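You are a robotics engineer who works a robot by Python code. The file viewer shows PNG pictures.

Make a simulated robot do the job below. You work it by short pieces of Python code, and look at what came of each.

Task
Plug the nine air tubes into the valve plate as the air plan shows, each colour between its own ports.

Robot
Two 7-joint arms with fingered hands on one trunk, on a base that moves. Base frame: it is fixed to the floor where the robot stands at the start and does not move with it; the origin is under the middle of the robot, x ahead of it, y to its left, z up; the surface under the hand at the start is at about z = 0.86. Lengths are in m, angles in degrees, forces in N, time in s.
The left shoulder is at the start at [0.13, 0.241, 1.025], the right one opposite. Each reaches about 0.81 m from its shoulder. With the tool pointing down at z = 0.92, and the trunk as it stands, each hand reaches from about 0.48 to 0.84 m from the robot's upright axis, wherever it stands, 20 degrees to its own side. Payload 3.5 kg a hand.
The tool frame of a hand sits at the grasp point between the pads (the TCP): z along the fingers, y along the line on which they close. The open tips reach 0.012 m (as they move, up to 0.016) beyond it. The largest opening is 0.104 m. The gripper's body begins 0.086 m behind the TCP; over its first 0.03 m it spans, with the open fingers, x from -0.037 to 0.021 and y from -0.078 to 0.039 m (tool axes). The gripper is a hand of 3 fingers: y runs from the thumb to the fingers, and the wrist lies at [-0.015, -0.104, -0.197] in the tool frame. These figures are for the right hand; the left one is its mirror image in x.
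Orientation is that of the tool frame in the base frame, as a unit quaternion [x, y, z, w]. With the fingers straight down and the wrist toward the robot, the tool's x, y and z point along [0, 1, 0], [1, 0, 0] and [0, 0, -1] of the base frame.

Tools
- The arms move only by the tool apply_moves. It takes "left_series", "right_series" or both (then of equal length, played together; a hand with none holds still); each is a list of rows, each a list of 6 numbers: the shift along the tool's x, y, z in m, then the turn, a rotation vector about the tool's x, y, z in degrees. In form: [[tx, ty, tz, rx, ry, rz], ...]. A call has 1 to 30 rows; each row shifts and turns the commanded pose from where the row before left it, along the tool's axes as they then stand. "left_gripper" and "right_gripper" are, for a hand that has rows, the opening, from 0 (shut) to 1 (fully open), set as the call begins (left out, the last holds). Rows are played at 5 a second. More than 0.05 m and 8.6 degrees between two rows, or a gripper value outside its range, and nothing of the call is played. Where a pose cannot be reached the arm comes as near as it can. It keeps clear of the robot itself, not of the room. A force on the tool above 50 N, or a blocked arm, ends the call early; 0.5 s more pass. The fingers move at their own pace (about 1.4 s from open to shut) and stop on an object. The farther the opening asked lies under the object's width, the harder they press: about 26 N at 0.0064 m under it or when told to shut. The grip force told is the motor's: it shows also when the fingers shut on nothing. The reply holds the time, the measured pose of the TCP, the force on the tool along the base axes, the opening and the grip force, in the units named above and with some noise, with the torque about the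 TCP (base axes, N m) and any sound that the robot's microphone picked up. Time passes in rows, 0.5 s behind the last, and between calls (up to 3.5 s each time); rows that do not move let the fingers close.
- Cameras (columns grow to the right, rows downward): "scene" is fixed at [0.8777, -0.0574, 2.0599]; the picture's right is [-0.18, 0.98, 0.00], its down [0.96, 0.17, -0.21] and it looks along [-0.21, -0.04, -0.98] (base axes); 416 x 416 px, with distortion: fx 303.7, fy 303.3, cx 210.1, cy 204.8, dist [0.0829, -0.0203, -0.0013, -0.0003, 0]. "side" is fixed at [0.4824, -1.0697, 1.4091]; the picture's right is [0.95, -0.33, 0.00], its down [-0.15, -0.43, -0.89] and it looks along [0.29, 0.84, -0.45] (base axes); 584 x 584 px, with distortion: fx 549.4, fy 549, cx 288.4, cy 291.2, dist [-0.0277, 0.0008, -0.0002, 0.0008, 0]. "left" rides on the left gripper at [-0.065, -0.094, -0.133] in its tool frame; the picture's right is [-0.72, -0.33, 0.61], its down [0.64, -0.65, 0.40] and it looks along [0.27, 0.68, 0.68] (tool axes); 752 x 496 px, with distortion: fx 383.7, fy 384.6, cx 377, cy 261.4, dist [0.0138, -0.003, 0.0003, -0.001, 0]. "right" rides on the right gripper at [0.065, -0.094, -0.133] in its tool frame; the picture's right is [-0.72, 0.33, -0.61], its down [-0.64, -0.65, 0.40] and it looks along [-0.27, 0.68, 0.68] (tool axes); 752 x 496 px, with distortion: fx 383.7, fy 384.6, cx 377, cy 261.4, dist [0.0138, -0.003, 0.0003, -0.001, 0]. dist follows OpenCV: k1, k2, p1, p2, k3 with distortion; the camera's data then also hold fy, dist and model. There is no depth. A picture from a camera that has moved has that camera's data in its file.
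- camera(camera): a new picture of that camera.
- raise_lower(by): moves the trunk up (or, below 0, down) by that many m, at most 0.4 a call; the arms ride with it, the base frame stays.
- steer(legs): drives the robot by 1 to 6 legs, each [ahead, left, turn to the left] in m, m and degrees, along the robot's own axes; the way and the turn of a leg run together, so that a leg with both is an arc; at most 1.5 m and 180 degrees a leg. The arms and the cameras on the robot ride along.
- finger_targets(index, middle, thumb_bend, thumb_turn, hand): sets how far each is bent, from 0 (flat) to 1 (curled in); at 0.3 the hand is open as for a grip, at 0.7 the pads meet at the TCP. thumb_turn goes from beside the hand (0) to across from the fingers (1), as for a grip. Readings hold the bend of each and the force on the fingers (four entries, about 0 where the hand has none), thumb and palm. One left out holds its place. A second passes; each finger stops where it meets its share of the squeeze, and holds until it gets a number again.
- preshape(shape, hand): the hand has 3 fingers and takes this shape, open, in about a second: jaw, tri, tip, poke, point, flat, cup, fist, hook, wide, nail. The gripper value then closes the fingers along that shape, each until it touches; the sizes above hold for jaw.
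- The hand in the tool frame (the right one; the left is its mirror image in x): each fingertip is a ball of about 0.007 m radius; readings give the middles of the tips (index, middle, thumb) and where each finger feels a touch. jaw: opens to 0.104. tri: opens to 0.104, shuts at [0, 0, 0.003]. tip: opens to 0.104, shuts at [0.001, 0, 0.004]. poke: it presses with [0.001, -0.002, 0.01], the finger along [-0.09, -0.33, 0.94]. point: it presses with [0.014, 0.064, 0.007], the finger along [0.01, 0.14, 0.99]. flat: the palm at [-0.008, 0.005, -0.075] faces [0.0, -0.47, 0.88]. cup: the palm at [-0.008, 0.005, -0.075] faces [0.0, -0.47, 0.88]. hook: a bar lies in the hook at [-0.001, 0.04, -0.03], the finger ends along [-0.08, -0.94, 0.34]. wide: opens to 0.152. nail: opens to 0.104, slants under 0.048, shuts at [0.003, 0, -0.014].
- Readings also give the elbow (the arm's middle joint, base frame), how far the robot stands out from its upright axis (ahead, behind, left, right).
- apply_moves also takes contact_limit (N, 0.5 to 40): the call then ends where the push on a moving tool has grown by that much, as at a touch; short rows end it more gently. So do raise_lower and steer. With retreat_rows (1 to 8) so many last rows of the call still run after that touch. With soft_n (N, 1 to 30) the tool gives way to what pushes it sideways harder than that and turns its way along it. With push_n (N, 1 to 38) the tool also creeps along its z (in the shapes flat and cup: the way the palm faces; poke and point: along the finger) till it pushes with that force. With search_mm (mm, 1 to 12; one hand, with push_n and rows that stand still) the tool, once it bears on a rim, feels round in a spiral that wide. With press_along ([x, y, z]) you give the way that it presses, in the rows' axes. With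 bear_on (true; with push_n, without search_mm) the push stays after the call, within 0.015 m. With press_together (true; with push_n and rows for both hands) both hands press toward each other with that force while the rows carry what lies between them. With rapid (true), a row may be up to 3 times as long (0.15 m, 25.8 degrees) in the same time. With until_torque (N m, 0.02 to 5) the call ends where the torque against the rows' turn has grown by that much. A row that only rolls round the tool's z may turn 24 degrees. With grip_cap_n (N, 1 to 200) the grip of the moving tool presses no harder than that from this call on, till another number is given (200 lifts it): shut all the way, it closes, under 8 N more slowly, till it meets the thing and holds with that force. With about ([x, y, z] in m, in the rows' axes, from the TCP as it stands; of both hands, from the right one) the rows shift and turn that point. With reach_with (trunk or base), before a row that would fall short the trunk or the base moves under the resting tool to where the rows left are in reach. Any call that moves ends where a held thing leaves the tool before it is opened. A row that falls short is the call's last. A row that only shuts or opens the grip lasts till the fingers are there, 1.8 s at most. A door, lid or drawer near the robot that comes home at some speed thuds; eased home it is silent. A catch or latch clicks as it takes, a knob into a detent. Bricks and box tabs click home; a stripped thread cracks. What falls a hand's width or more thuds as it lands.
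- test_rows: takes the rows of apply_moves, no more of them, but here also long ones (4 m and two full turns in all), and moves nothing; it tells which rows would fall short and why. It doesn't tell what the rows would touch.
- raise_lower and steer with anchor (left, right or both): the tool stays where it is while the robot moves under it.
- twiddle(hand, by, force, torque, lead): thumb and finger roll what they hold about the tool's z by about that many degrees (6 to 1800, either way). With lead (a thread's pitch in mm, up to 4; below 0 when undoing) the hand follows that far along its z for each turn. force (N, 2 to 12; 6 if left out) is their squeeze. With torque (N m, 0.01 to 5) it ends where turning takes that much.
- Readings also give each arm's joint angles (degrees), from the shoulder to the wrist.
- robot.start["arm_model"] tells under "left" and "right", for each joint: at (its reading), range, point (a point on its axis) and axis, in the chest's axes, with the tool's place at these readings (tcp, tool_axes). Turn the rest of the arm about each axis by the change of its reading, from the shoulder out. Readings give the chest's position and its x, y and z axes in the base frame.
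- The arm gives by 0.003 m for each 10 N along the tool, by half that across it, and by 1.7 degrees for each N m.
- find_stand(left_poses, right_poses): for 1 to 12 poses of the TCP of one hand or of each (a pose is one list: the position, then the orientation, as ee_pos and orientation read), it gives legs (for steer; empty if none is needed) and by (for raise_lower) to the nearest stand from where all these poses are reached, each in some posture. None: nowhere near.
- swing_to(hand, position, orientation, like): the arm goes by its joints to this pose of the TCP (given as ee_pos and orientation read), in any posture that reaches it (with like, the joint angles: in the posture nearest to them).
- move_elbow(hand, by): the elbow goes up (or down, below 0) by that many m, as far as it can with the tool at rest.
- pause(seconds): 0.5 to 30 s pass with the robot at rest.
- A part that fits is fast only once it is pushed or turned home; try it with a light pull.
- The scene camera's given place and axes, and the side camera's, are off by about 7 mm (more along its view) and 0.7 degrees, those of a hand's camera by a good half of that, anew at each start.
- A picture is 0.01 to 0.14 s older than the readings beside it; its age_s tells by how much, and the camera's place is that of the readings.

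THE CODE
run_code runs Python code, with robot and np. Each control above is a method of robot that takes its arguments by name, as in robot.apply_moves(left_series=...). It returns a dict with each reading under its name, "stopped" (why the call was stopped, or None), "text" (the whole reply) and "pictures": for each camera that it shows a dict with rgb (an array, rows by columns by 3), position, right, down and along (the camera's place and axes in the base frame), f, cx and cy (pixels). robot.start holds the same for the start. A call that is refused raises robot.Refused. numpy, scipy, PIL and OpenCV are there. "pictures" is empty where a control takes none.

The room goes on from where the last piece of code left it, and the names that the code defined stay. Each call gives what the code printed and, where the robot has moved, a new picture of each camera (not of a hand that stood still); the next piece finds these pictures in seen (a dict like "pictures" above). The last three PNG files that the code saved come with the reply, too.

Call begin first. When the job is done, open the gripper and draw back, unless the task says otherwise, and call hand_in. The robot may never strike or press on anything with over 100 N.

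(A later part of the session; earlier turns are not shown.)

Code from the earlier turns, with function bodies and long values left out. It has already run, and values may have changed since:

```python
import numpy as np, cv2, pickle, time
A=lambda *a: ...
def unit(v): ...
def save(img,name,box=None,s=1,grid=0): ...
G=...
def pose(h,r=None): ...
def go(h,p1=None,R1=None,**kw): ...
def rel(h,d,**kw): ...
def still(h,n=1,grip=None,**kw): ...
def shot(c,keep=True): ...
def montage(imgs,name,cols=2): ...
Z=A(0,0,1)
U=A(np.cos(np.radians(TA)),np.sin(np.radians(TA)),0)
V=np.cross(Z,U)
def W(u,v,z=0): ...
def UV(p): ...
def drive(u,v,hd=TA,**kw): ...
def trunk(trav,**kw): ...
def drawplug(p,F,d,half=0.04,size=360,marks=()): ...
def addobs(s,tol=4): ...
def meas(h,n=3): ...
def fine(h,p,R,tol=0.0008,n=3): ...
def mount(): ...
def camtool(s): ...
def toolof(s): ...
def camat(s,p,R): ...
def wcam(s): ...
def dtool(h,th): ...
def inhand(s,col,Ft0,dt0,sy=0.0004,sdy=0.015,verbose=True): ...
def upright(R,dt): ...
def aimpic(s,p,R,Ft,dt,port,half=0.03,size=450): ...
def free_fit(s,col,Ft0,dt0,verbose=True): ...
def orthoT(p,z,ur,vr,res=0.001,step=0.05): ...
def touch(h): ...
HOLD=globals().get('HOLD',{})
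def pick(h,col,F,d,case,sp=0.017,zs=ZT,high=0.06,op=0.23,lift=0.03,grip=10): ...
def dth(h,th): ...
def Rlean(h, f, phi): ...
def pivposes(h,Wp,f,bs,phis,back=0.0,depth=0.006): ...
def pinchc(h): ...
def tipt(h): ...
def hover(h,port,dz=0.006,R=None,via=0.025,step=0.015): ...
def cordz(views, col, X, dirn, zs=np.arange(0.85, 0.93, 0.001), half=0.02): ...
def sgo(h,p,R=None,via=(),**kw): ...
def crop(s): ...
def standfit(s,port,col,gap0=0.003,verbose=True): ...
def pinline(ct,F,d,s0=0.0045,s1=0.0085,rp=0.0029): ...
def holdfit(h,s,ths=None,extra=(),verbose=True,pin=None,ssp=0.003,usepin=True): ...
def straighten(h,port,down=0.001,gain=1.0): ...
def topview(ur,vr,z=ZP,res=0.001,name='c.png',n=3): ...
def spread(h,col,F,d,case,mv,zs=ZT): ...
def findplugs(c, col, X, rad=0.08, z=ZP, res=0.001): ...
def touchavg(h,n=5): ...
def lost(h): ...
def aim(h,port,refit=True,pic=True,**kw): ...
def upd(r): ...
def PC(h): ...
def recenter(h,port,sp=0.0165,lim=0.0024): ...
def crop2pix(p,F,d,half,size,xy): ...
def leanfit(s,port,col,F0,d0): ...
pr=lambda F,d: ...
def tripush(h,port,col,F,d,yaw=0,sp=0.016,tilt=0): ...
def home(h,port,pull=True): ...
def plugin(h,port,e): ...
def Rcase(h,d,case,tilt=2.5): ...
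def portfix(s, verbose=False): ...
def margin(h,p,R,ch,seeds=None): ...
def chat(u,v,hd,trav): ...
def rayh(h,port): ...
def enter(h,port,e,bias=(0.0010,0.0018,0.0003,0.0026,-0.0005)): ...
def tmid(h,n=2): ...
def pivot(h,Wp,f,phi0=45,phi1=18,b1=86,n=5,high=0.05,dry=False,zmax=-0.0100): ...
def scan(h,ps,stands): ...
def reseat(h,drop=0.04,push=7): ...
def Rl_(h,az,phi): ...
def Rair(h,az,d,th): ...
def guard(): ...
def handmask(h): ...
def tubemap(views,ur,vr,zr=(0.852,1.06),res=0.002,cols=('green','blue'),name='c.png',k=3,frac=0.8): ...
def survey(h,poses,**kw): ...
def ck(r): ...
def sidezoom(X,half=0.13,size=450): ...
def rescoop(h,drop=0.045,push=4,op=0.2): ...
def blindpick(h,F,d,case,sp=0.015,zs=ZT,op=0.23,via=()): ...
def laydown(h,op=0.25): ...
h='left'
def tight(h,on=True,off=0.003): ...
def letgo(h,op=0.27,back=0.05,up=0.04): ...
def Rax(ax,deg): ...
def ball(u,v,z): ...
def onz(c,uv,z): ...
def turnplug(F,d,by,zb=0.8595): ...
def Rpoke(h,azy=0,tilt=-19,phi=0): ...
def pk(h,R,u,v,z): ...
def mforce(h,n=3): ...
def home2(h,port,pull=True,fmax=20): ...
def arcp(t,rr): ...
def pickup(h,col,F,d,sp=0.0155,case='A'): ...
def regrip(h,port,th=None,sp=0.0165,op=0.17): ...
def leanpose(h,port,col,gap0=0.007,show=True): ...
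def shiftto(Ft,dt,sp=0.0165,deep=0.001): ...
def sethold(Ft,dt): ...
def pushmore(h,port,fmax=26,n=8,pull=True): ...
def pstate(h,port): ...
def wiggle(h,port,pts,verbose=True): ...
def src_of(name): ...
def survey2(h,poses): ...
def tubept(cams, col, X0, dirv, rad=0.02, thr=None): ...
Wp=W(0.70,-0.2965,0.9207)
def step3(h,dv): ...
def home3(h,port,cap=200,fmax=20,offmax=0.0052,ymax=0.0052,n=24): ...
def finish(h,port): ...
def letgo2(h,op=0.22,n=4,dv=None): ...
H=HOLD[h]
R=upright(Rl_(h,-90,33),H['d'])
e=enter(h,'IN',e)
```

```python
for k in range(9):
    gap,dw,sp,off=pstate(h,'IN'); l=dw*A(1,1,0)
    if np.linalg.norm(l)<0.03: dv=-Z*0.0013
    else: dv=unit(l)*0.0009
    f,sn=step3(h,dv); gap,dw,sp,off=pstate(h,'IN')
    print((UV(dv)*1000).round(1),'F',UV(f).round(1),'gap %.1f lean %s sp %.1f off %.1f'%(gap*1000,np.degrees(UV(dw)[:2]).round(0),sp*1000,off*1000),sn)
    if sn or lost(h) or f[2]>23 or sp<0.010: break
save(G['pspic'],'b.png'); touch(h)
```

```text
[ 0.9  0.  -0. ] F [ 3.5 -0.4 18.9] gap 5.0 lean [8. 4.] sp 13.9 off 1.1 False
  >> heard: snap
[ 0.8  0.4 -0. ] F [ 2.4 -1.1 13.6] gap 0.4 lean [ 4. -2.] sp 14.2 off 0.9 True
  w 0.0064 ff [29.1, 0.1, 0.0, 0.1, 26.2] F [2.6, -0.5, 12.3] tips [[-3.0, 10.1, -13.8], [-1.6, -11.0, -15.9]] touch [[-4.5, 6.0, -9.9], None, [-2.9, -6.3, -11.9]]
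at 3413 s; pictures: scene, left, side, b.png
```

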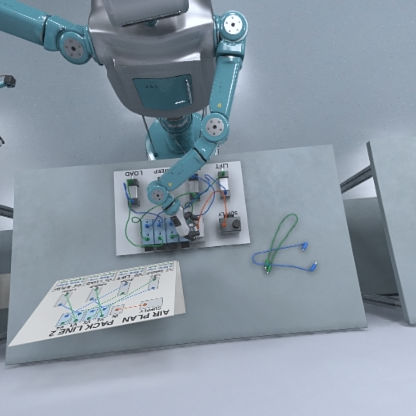

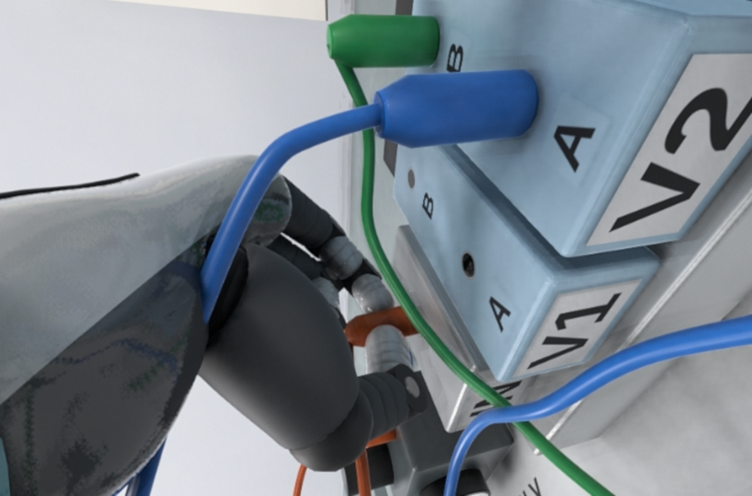

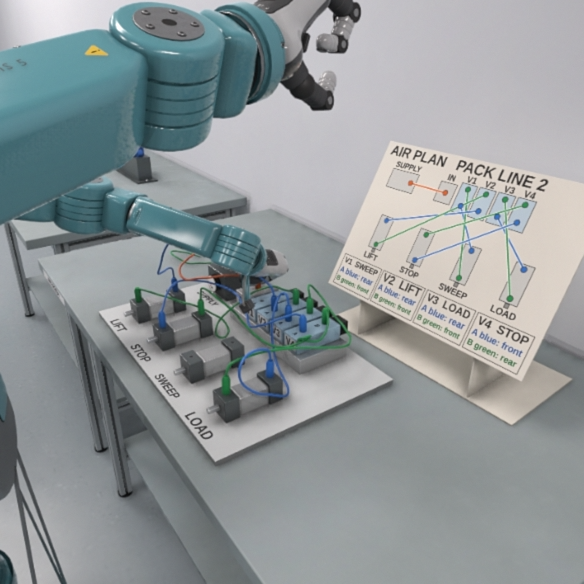

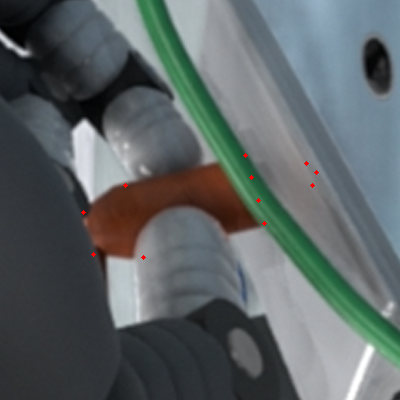

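```python
G['snapped']['IN']=True; finish(h,'IN'); a=[shot(h)['rgb']]
still(h,3,grip=0.17); a.append(shot(h)['rgb']); touch(h)
for k in range(2):
    f,_=step3(h,Z*0.006); print(f); a.append(shot(h)['rgb'])
    if f[2]<-1.5: break
montage(a,'b.png',2)
```

```text
pull [ 0.94 -0.75 -2.37]  standing: gap 1.7 mm xy [-0.2  0.3] lean [ 3.2 -2.4]
  w 0.0192 ff [0.0, 2.1, 0.1, 0.0, 0.1] F [0.0, -1.1, 1.7] tips [[-1.6, 17.4, -14.2], [-3.6, -17.1, -14.7]] touch [None, [8.1, 1.9, -23.5], None]
[ 0.16 -0.13  0.41]
[-0.05  0.13  0.1 ]
at 3422 s; pictures: scene, left, side, a.png, b.png
```

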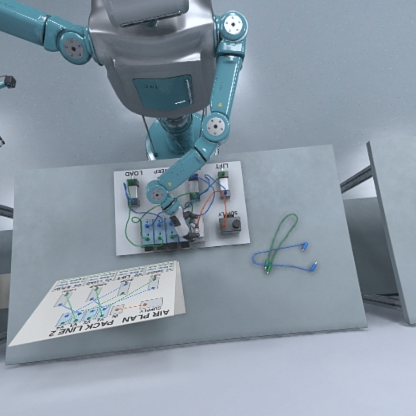

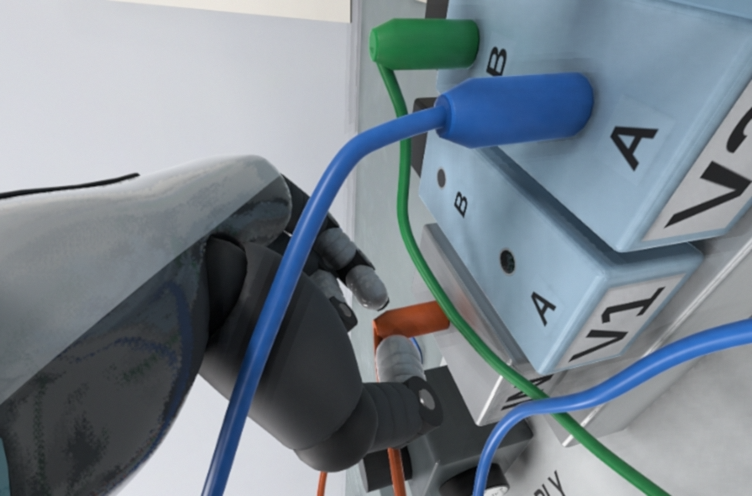

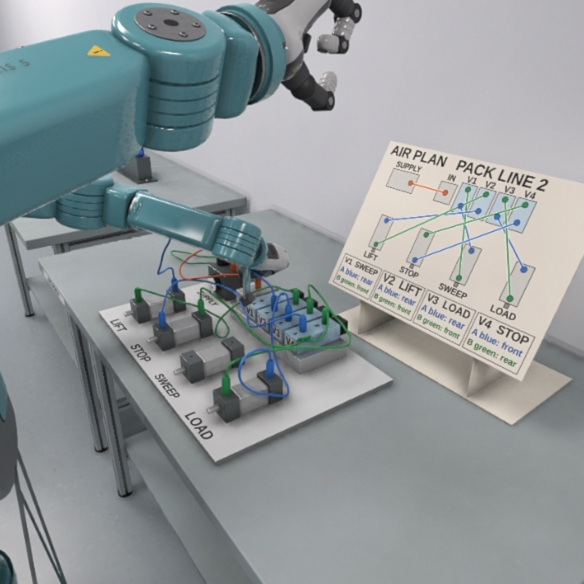

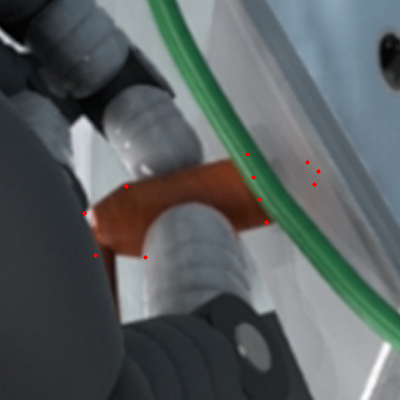

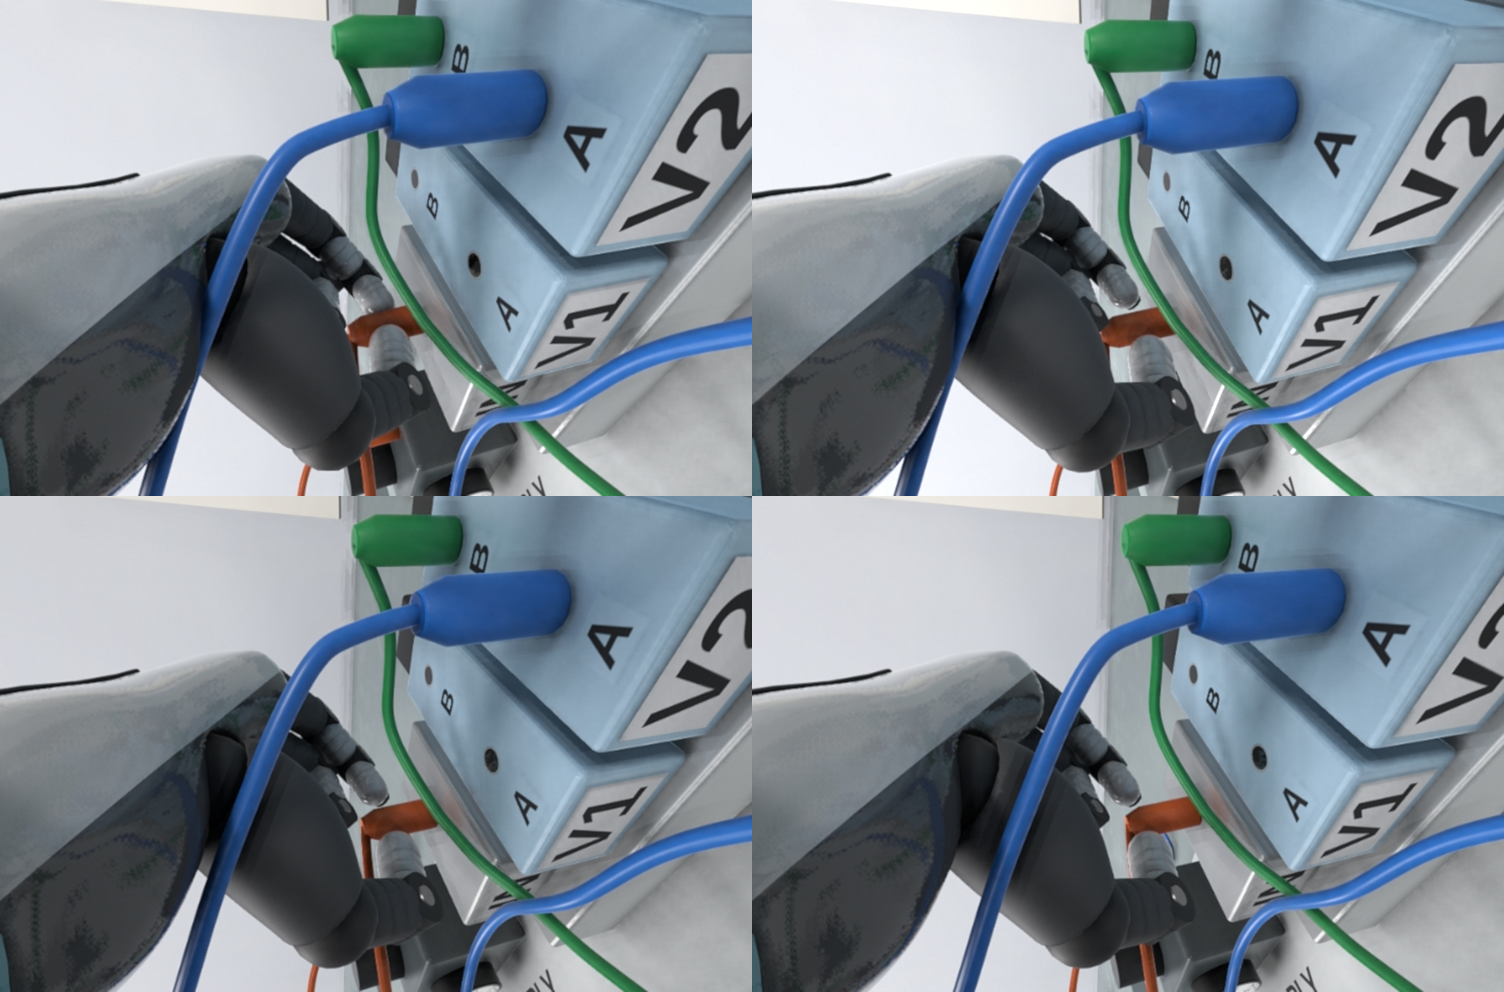

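```python
letgo2(h,op=0.2,n=4,dv=Z*0.025-V*0.002)
sgo(h,W(0.70,-0.25,1.07),Rl_(h,-100,10),step=0.02,contact_limit=3); sgo(h,W(0.72,-0.20,1.02),Rl_(h,-150,0),step=0.02,contact_limit=3); still(h,1)
s=shot(h); a=[]
for port in ('IN','SUP'):
    F,d,c,pp,RR=standfit(s,port,'orange',0.0); a.append(drawplug(c,F,d,0.035,400))
montage(a,'b.png',2)
```

```text
[ 0.687 -0.311  0.965] [-0.1  0.   0. ]
   [ 0.69  -0.312  0.989] [0.2 0.2 0. ]
   [ 0.689 -0.315  1.015] [ 0.  -0.1  0.1]
   [ 0.69  -0.317  1.04 ] [-0.3  0.2  0.1]
  standing: gap -0.0 mm xy [0.1 0.1] lean [-1.1 -0.5]
  standing: gap 0.4 mm xy [-0.   0.2] lean [-0.3  7.3]
at 3440 s; pictures: scene, left, side, a.png, b.png
```

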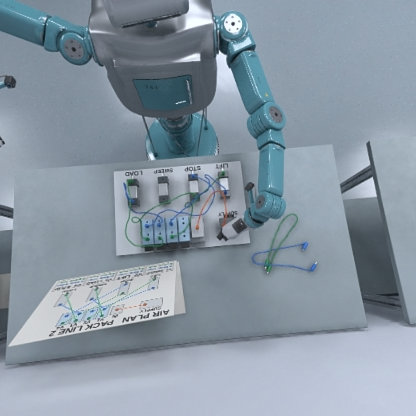

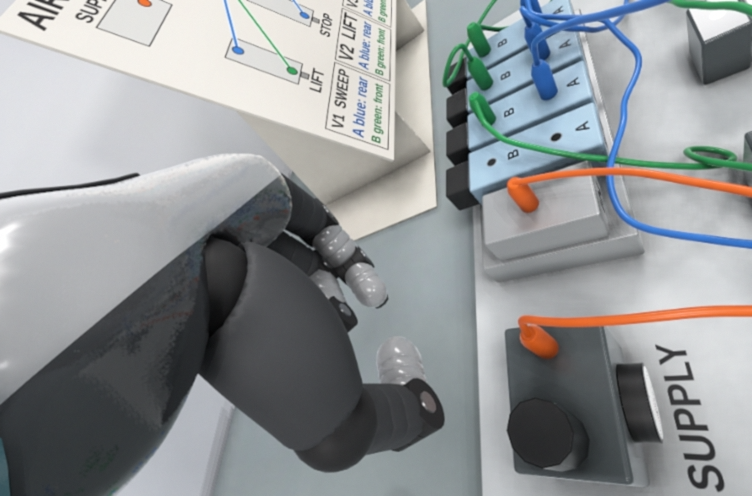

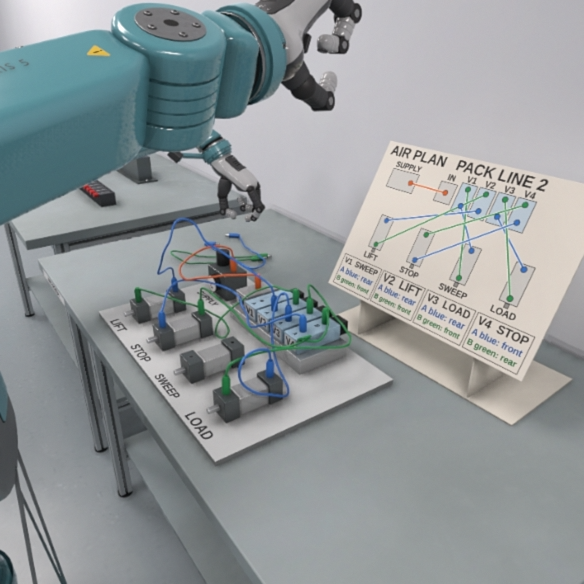

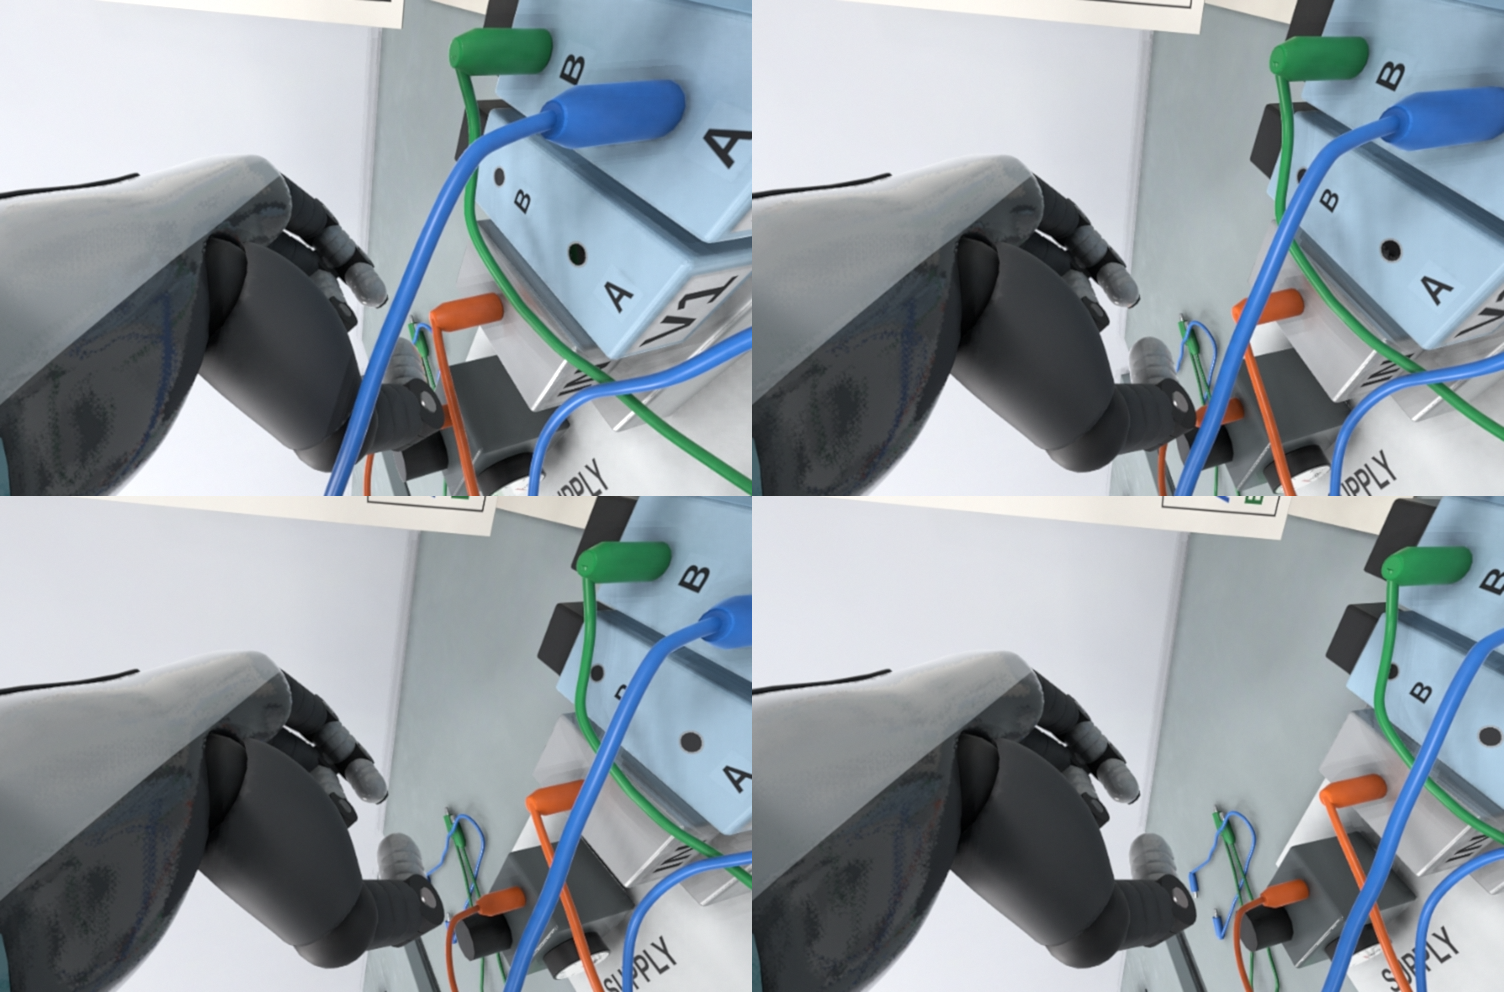

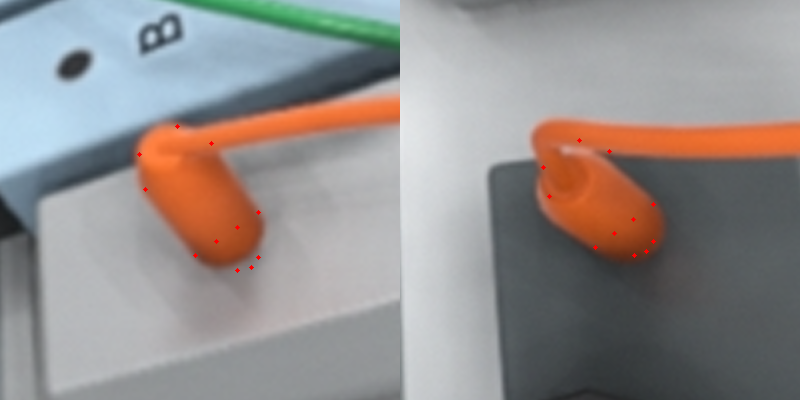

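```python
sgo(h,W(0.66,-0.12,1.10),Rl_(h,-130,0),step=0.03); drive(0.07,-0.22); trunk(0.22)
VW4=survey2(h,[(0.62,0.14,1.0,-100,-10),(0.72,0.17,0.98,-140,-10),(0.60,0.05,0.97,-75,-10),(0.66,0.13,0.93,-120,-10)])
pt=topview((0.55,1.0),(-0.2,0.27),res=0.0008)
for q,dv in [((0.665,0.045,0.88),V),((0.68,0.072,0.88),U),((0.68,0.012,0.88),unit(U-V*0.7)),((0.72,0.05,0.87),unit(U-V*0.7))]: tubept(VW4+[pt],'green',W(*q),dv,rad=0.03)
montage([c['rgb'] for c in VW4],'a.png',2)
```

```text
base [ 0.0707 -0.2221] 15.3
skip (0.72, 0.17, 0.98, -140, -10)
  tube at [0.662  0.045  0.8685] rms 4.0 mm views 4.0
  tube at [0.68  0.075 0.865] rms 4.0 mm views 4.0
  tube at [0.684  0.0177 0.852 ] rms 4.0 mm views 4.0
  tube at [0.718  0.0471 0.8565] rms 4.0 mm views 4.0
at 3452 s; pictures: scene, right, left, side, c.png, a.png
```

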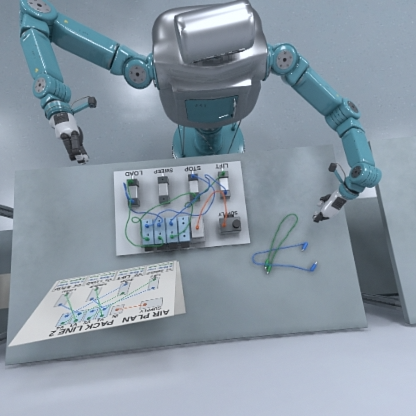

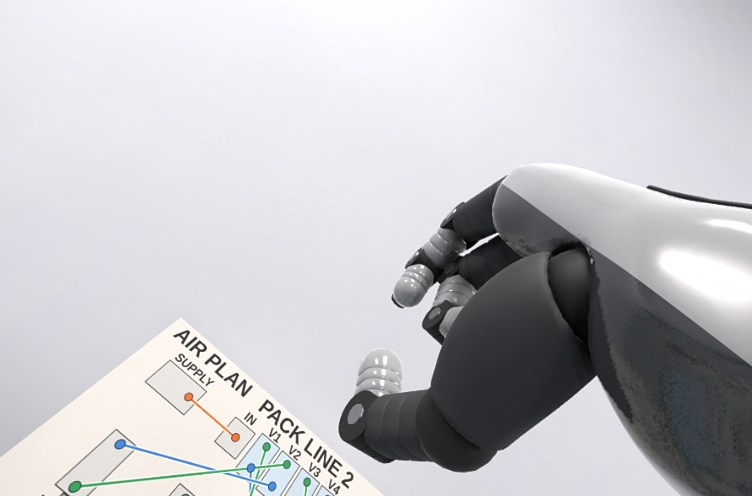

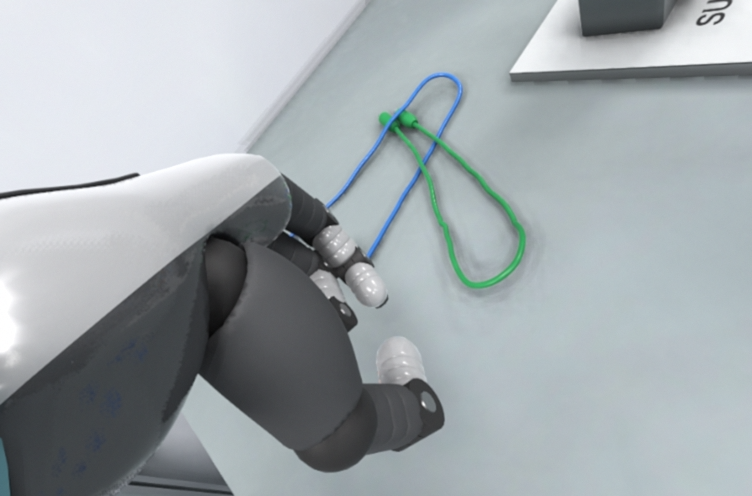

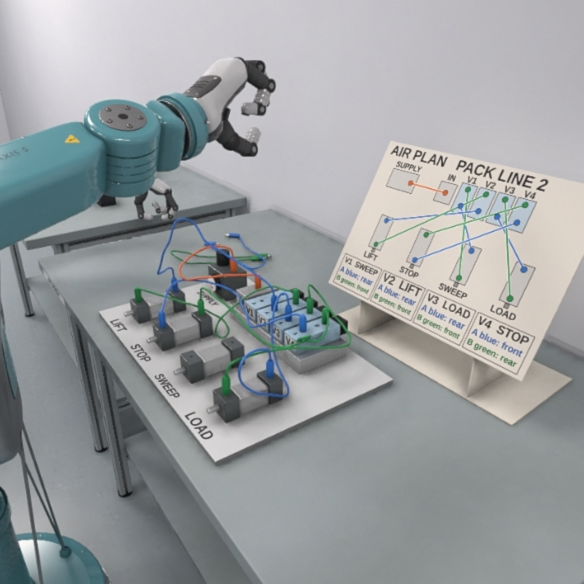

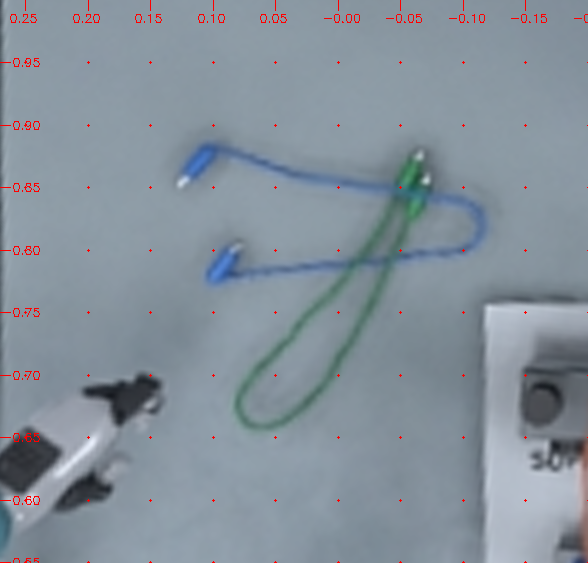

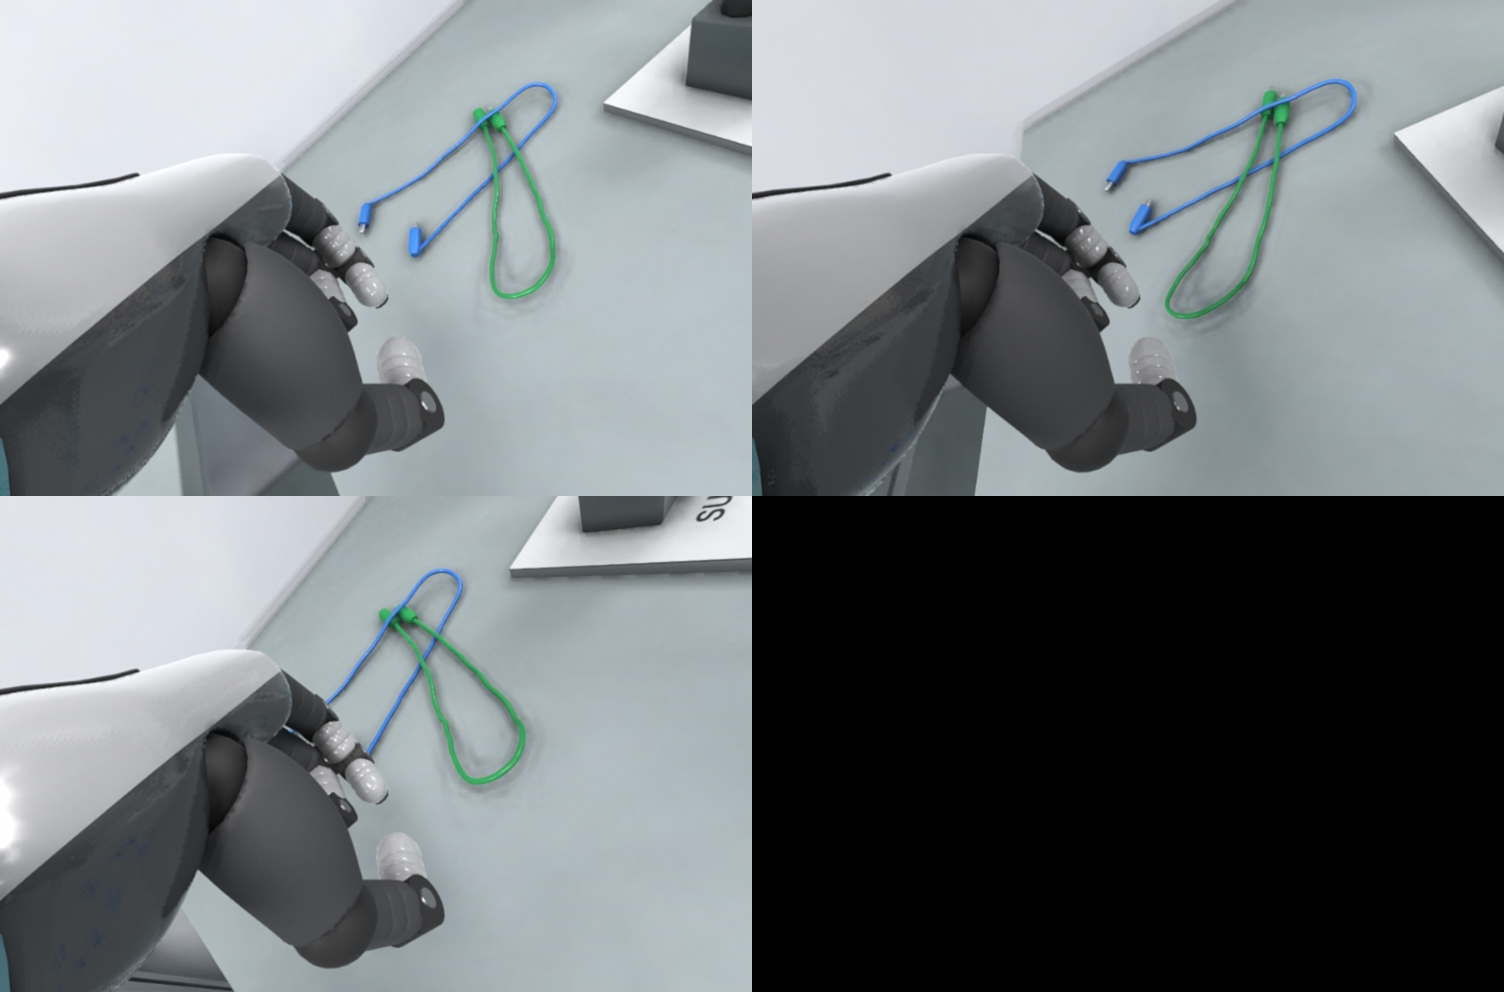

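```python
X=tubept(VW4,'green',W(0.662,0.05,0.87),V,rad=0.015)
R=Rl_(h,-95,0); sgo(h,X+Z*0.06,R,step=0.02); upd(robot.preshape(shape='tip',hand=h)); still(h,1,grip=0.18)
sgo(h,X+Z*0.02,R,step=0.012); still(h,1); c1=wcam(shot(h)); X=tubept(VW4+[c1],'green',X,V,rad=0.015)
p=X.copy(); p[2]=0.8615
r=go(h,p,R,step=0.003,contact_limit=2); a=[crop(shot(h))]; touch(h)
still(h,5,grip=0.0,grip_cap_n=4); touch(h); a.append(crop(shot(h)))
rel(h,Z*0.025,step=0.006,contact_limit=2.5); a.append(crop(shot(h))); montage(a,'a.png',3)
```

```text
tube at [0.6625 0.05   0.866 ] rms 0.0 mm views 3.0
  tube at [0.6625 0.05   0.866 ] rms 2.0 mm views 3.0
  (touch)
  w 0.0181 ff [0.0, 0.1, 0.0, 0.0, 0.4] F [-0.5, 0.5, 1.5] tips [[-0.2, 16.1, 4.6], [0.0, -17.0, 2.8]] touch [None, None, [-4.4, -20.1, 11.8]]
  w 0.0001 ff [0.0, 0.0, 0.0, 0.0, 0.1] F [0.4, 0.5, 0.7] tips [[-1.9, 4.5, 3.6], [-0.5, -3.9, 2.9]] touch None
at 3464 s; pictures: scene, left, side, a.png
```

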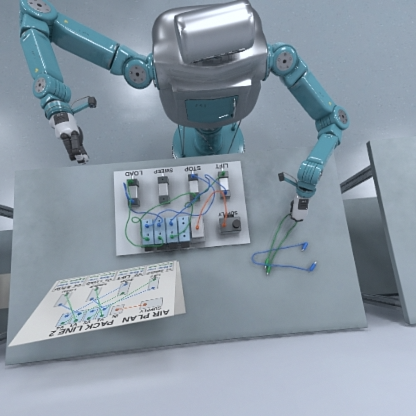

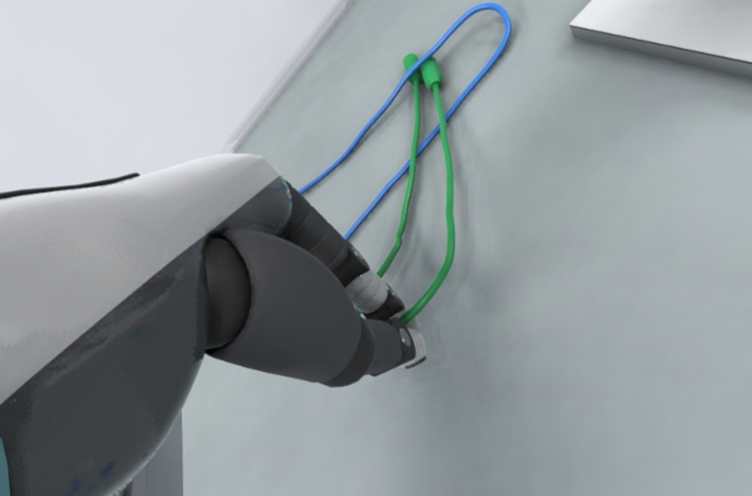

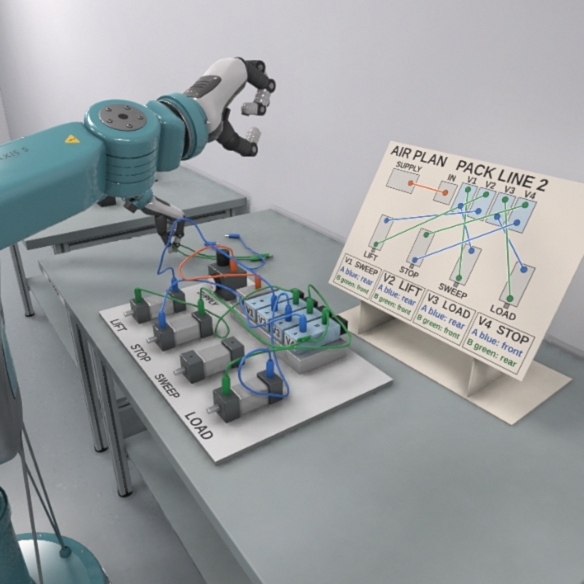

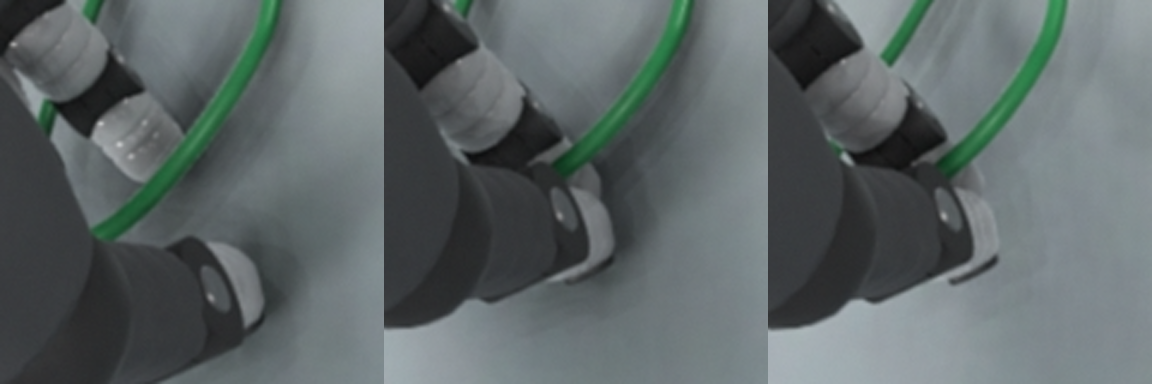

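```python
R=pose(h)[1]; ims=[]
for q in [(0.635,0.065,0.90),(0.64,0.06,0.97),(0.68,0.04,1.04),(0.72,0.02,1.10),(0.73,0.02,1.15)]:
    ck(sgo(h,W(*q),R,step=0.008,contact_limit=2.5)); ims.append(shot(h)['rgb'])
montage(ims[1:],'a.png',2); topview((0.55,1.0),(-0.2,0.27),res=0.0008)
```

```text
at 3481 s; pictures: scene, left, side, a.png, c.png
```

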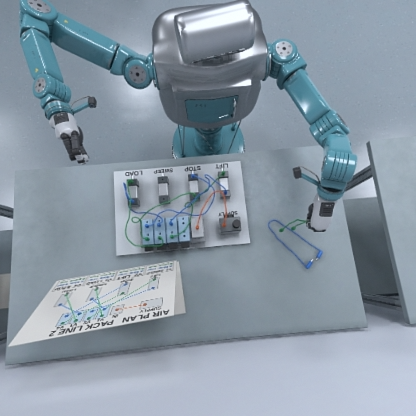

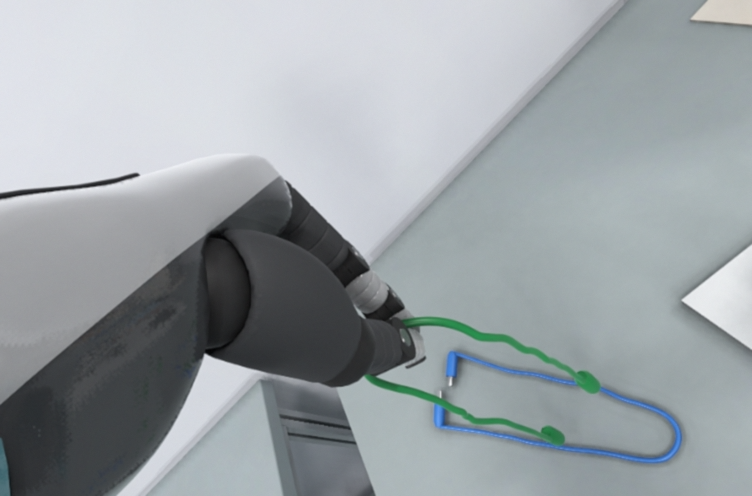

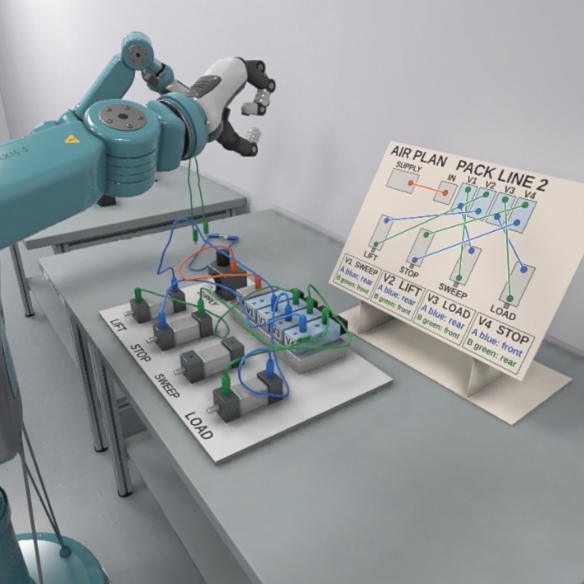

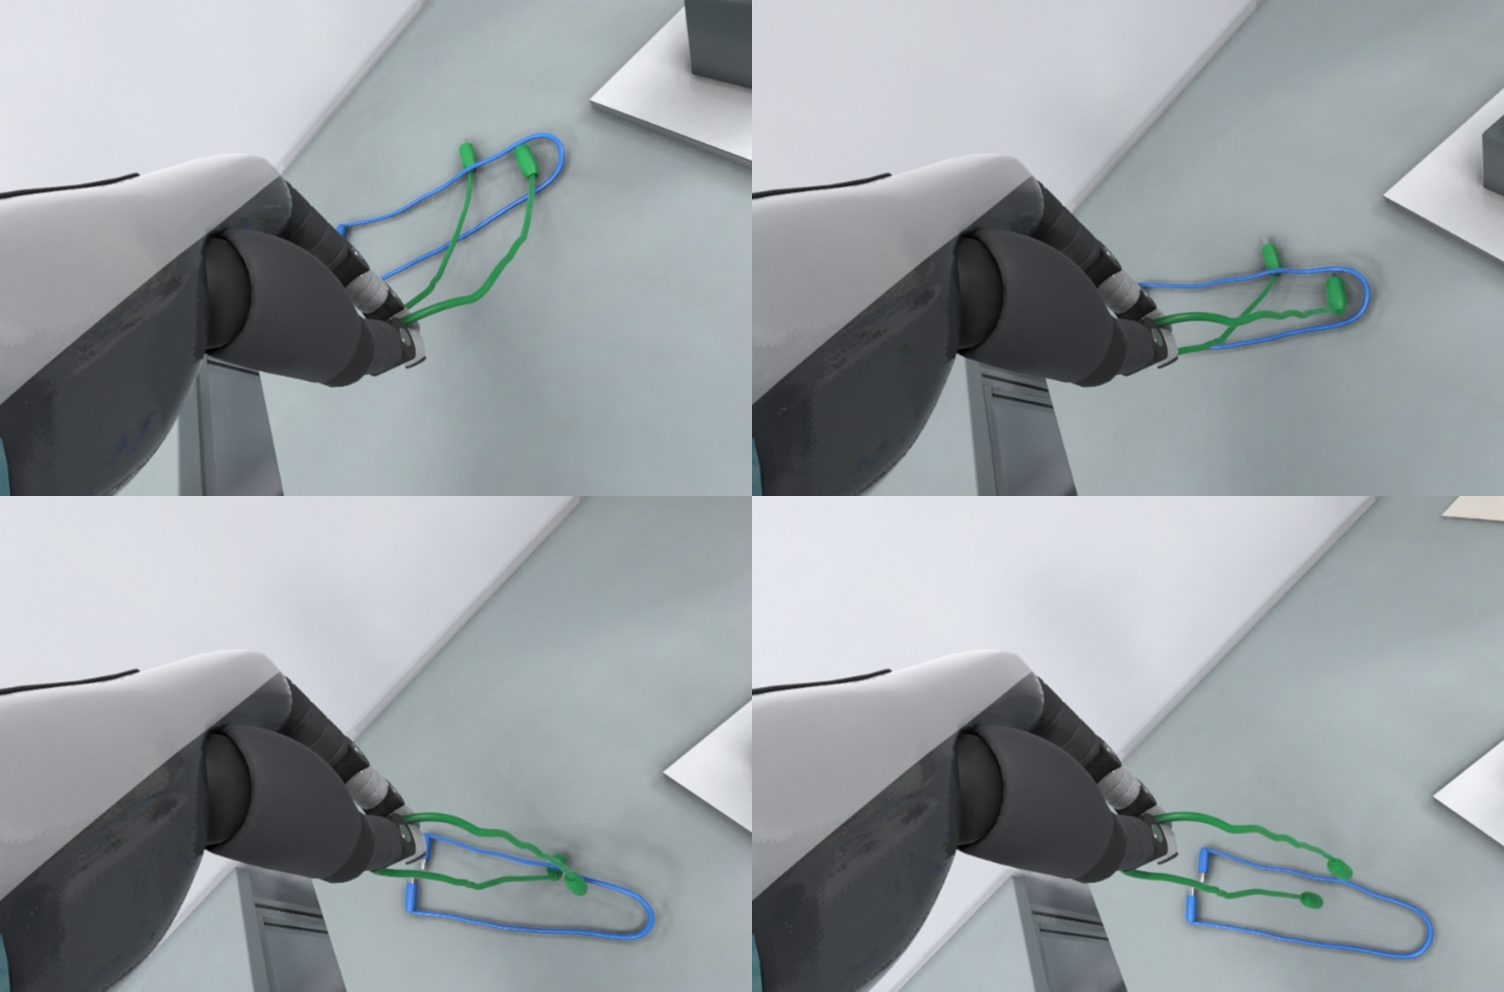

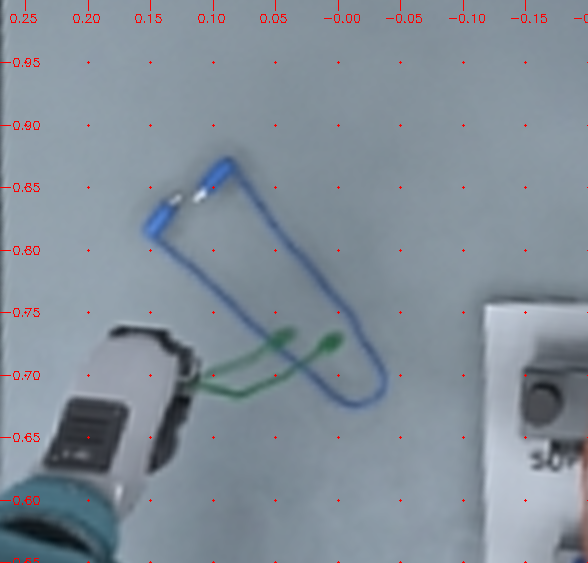

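```python
sgo(h,W(0.60,0.12,1.15),R,step=0.012); sgo(h,W(0.52,0.14,1.13),R,step=0.008); upd(robot.pause(seconds=3)); ims=[]
for q in [(0.52,0.14,1.09),(0.56,0.145,1.05),(0.62,0.155,0.99),(0.675,0.17,0.925),(0.70,0.18,0.878)]:
    ck(sgo(h,W(*q),R,step=0.007,contact_limit=2.5)); ims.append(shot(h)['rgb'])
still(h,4,grip=0.35); rel(h,-U*0.004,step=0.004); rel(h,Z*0.03,step=0.006,contact_limit=2); ims.append(shot(h)['rgb']); rel(h,Z*0.06,step=0.012,contact_limit=2)
montage(ims[-4:],'a.png',2); topview((0.40,0.95),(-0.2,0.27),res=0.0008)
```

```text
at 3517 s; pictures: scene, left, side, a.png, c.png
```

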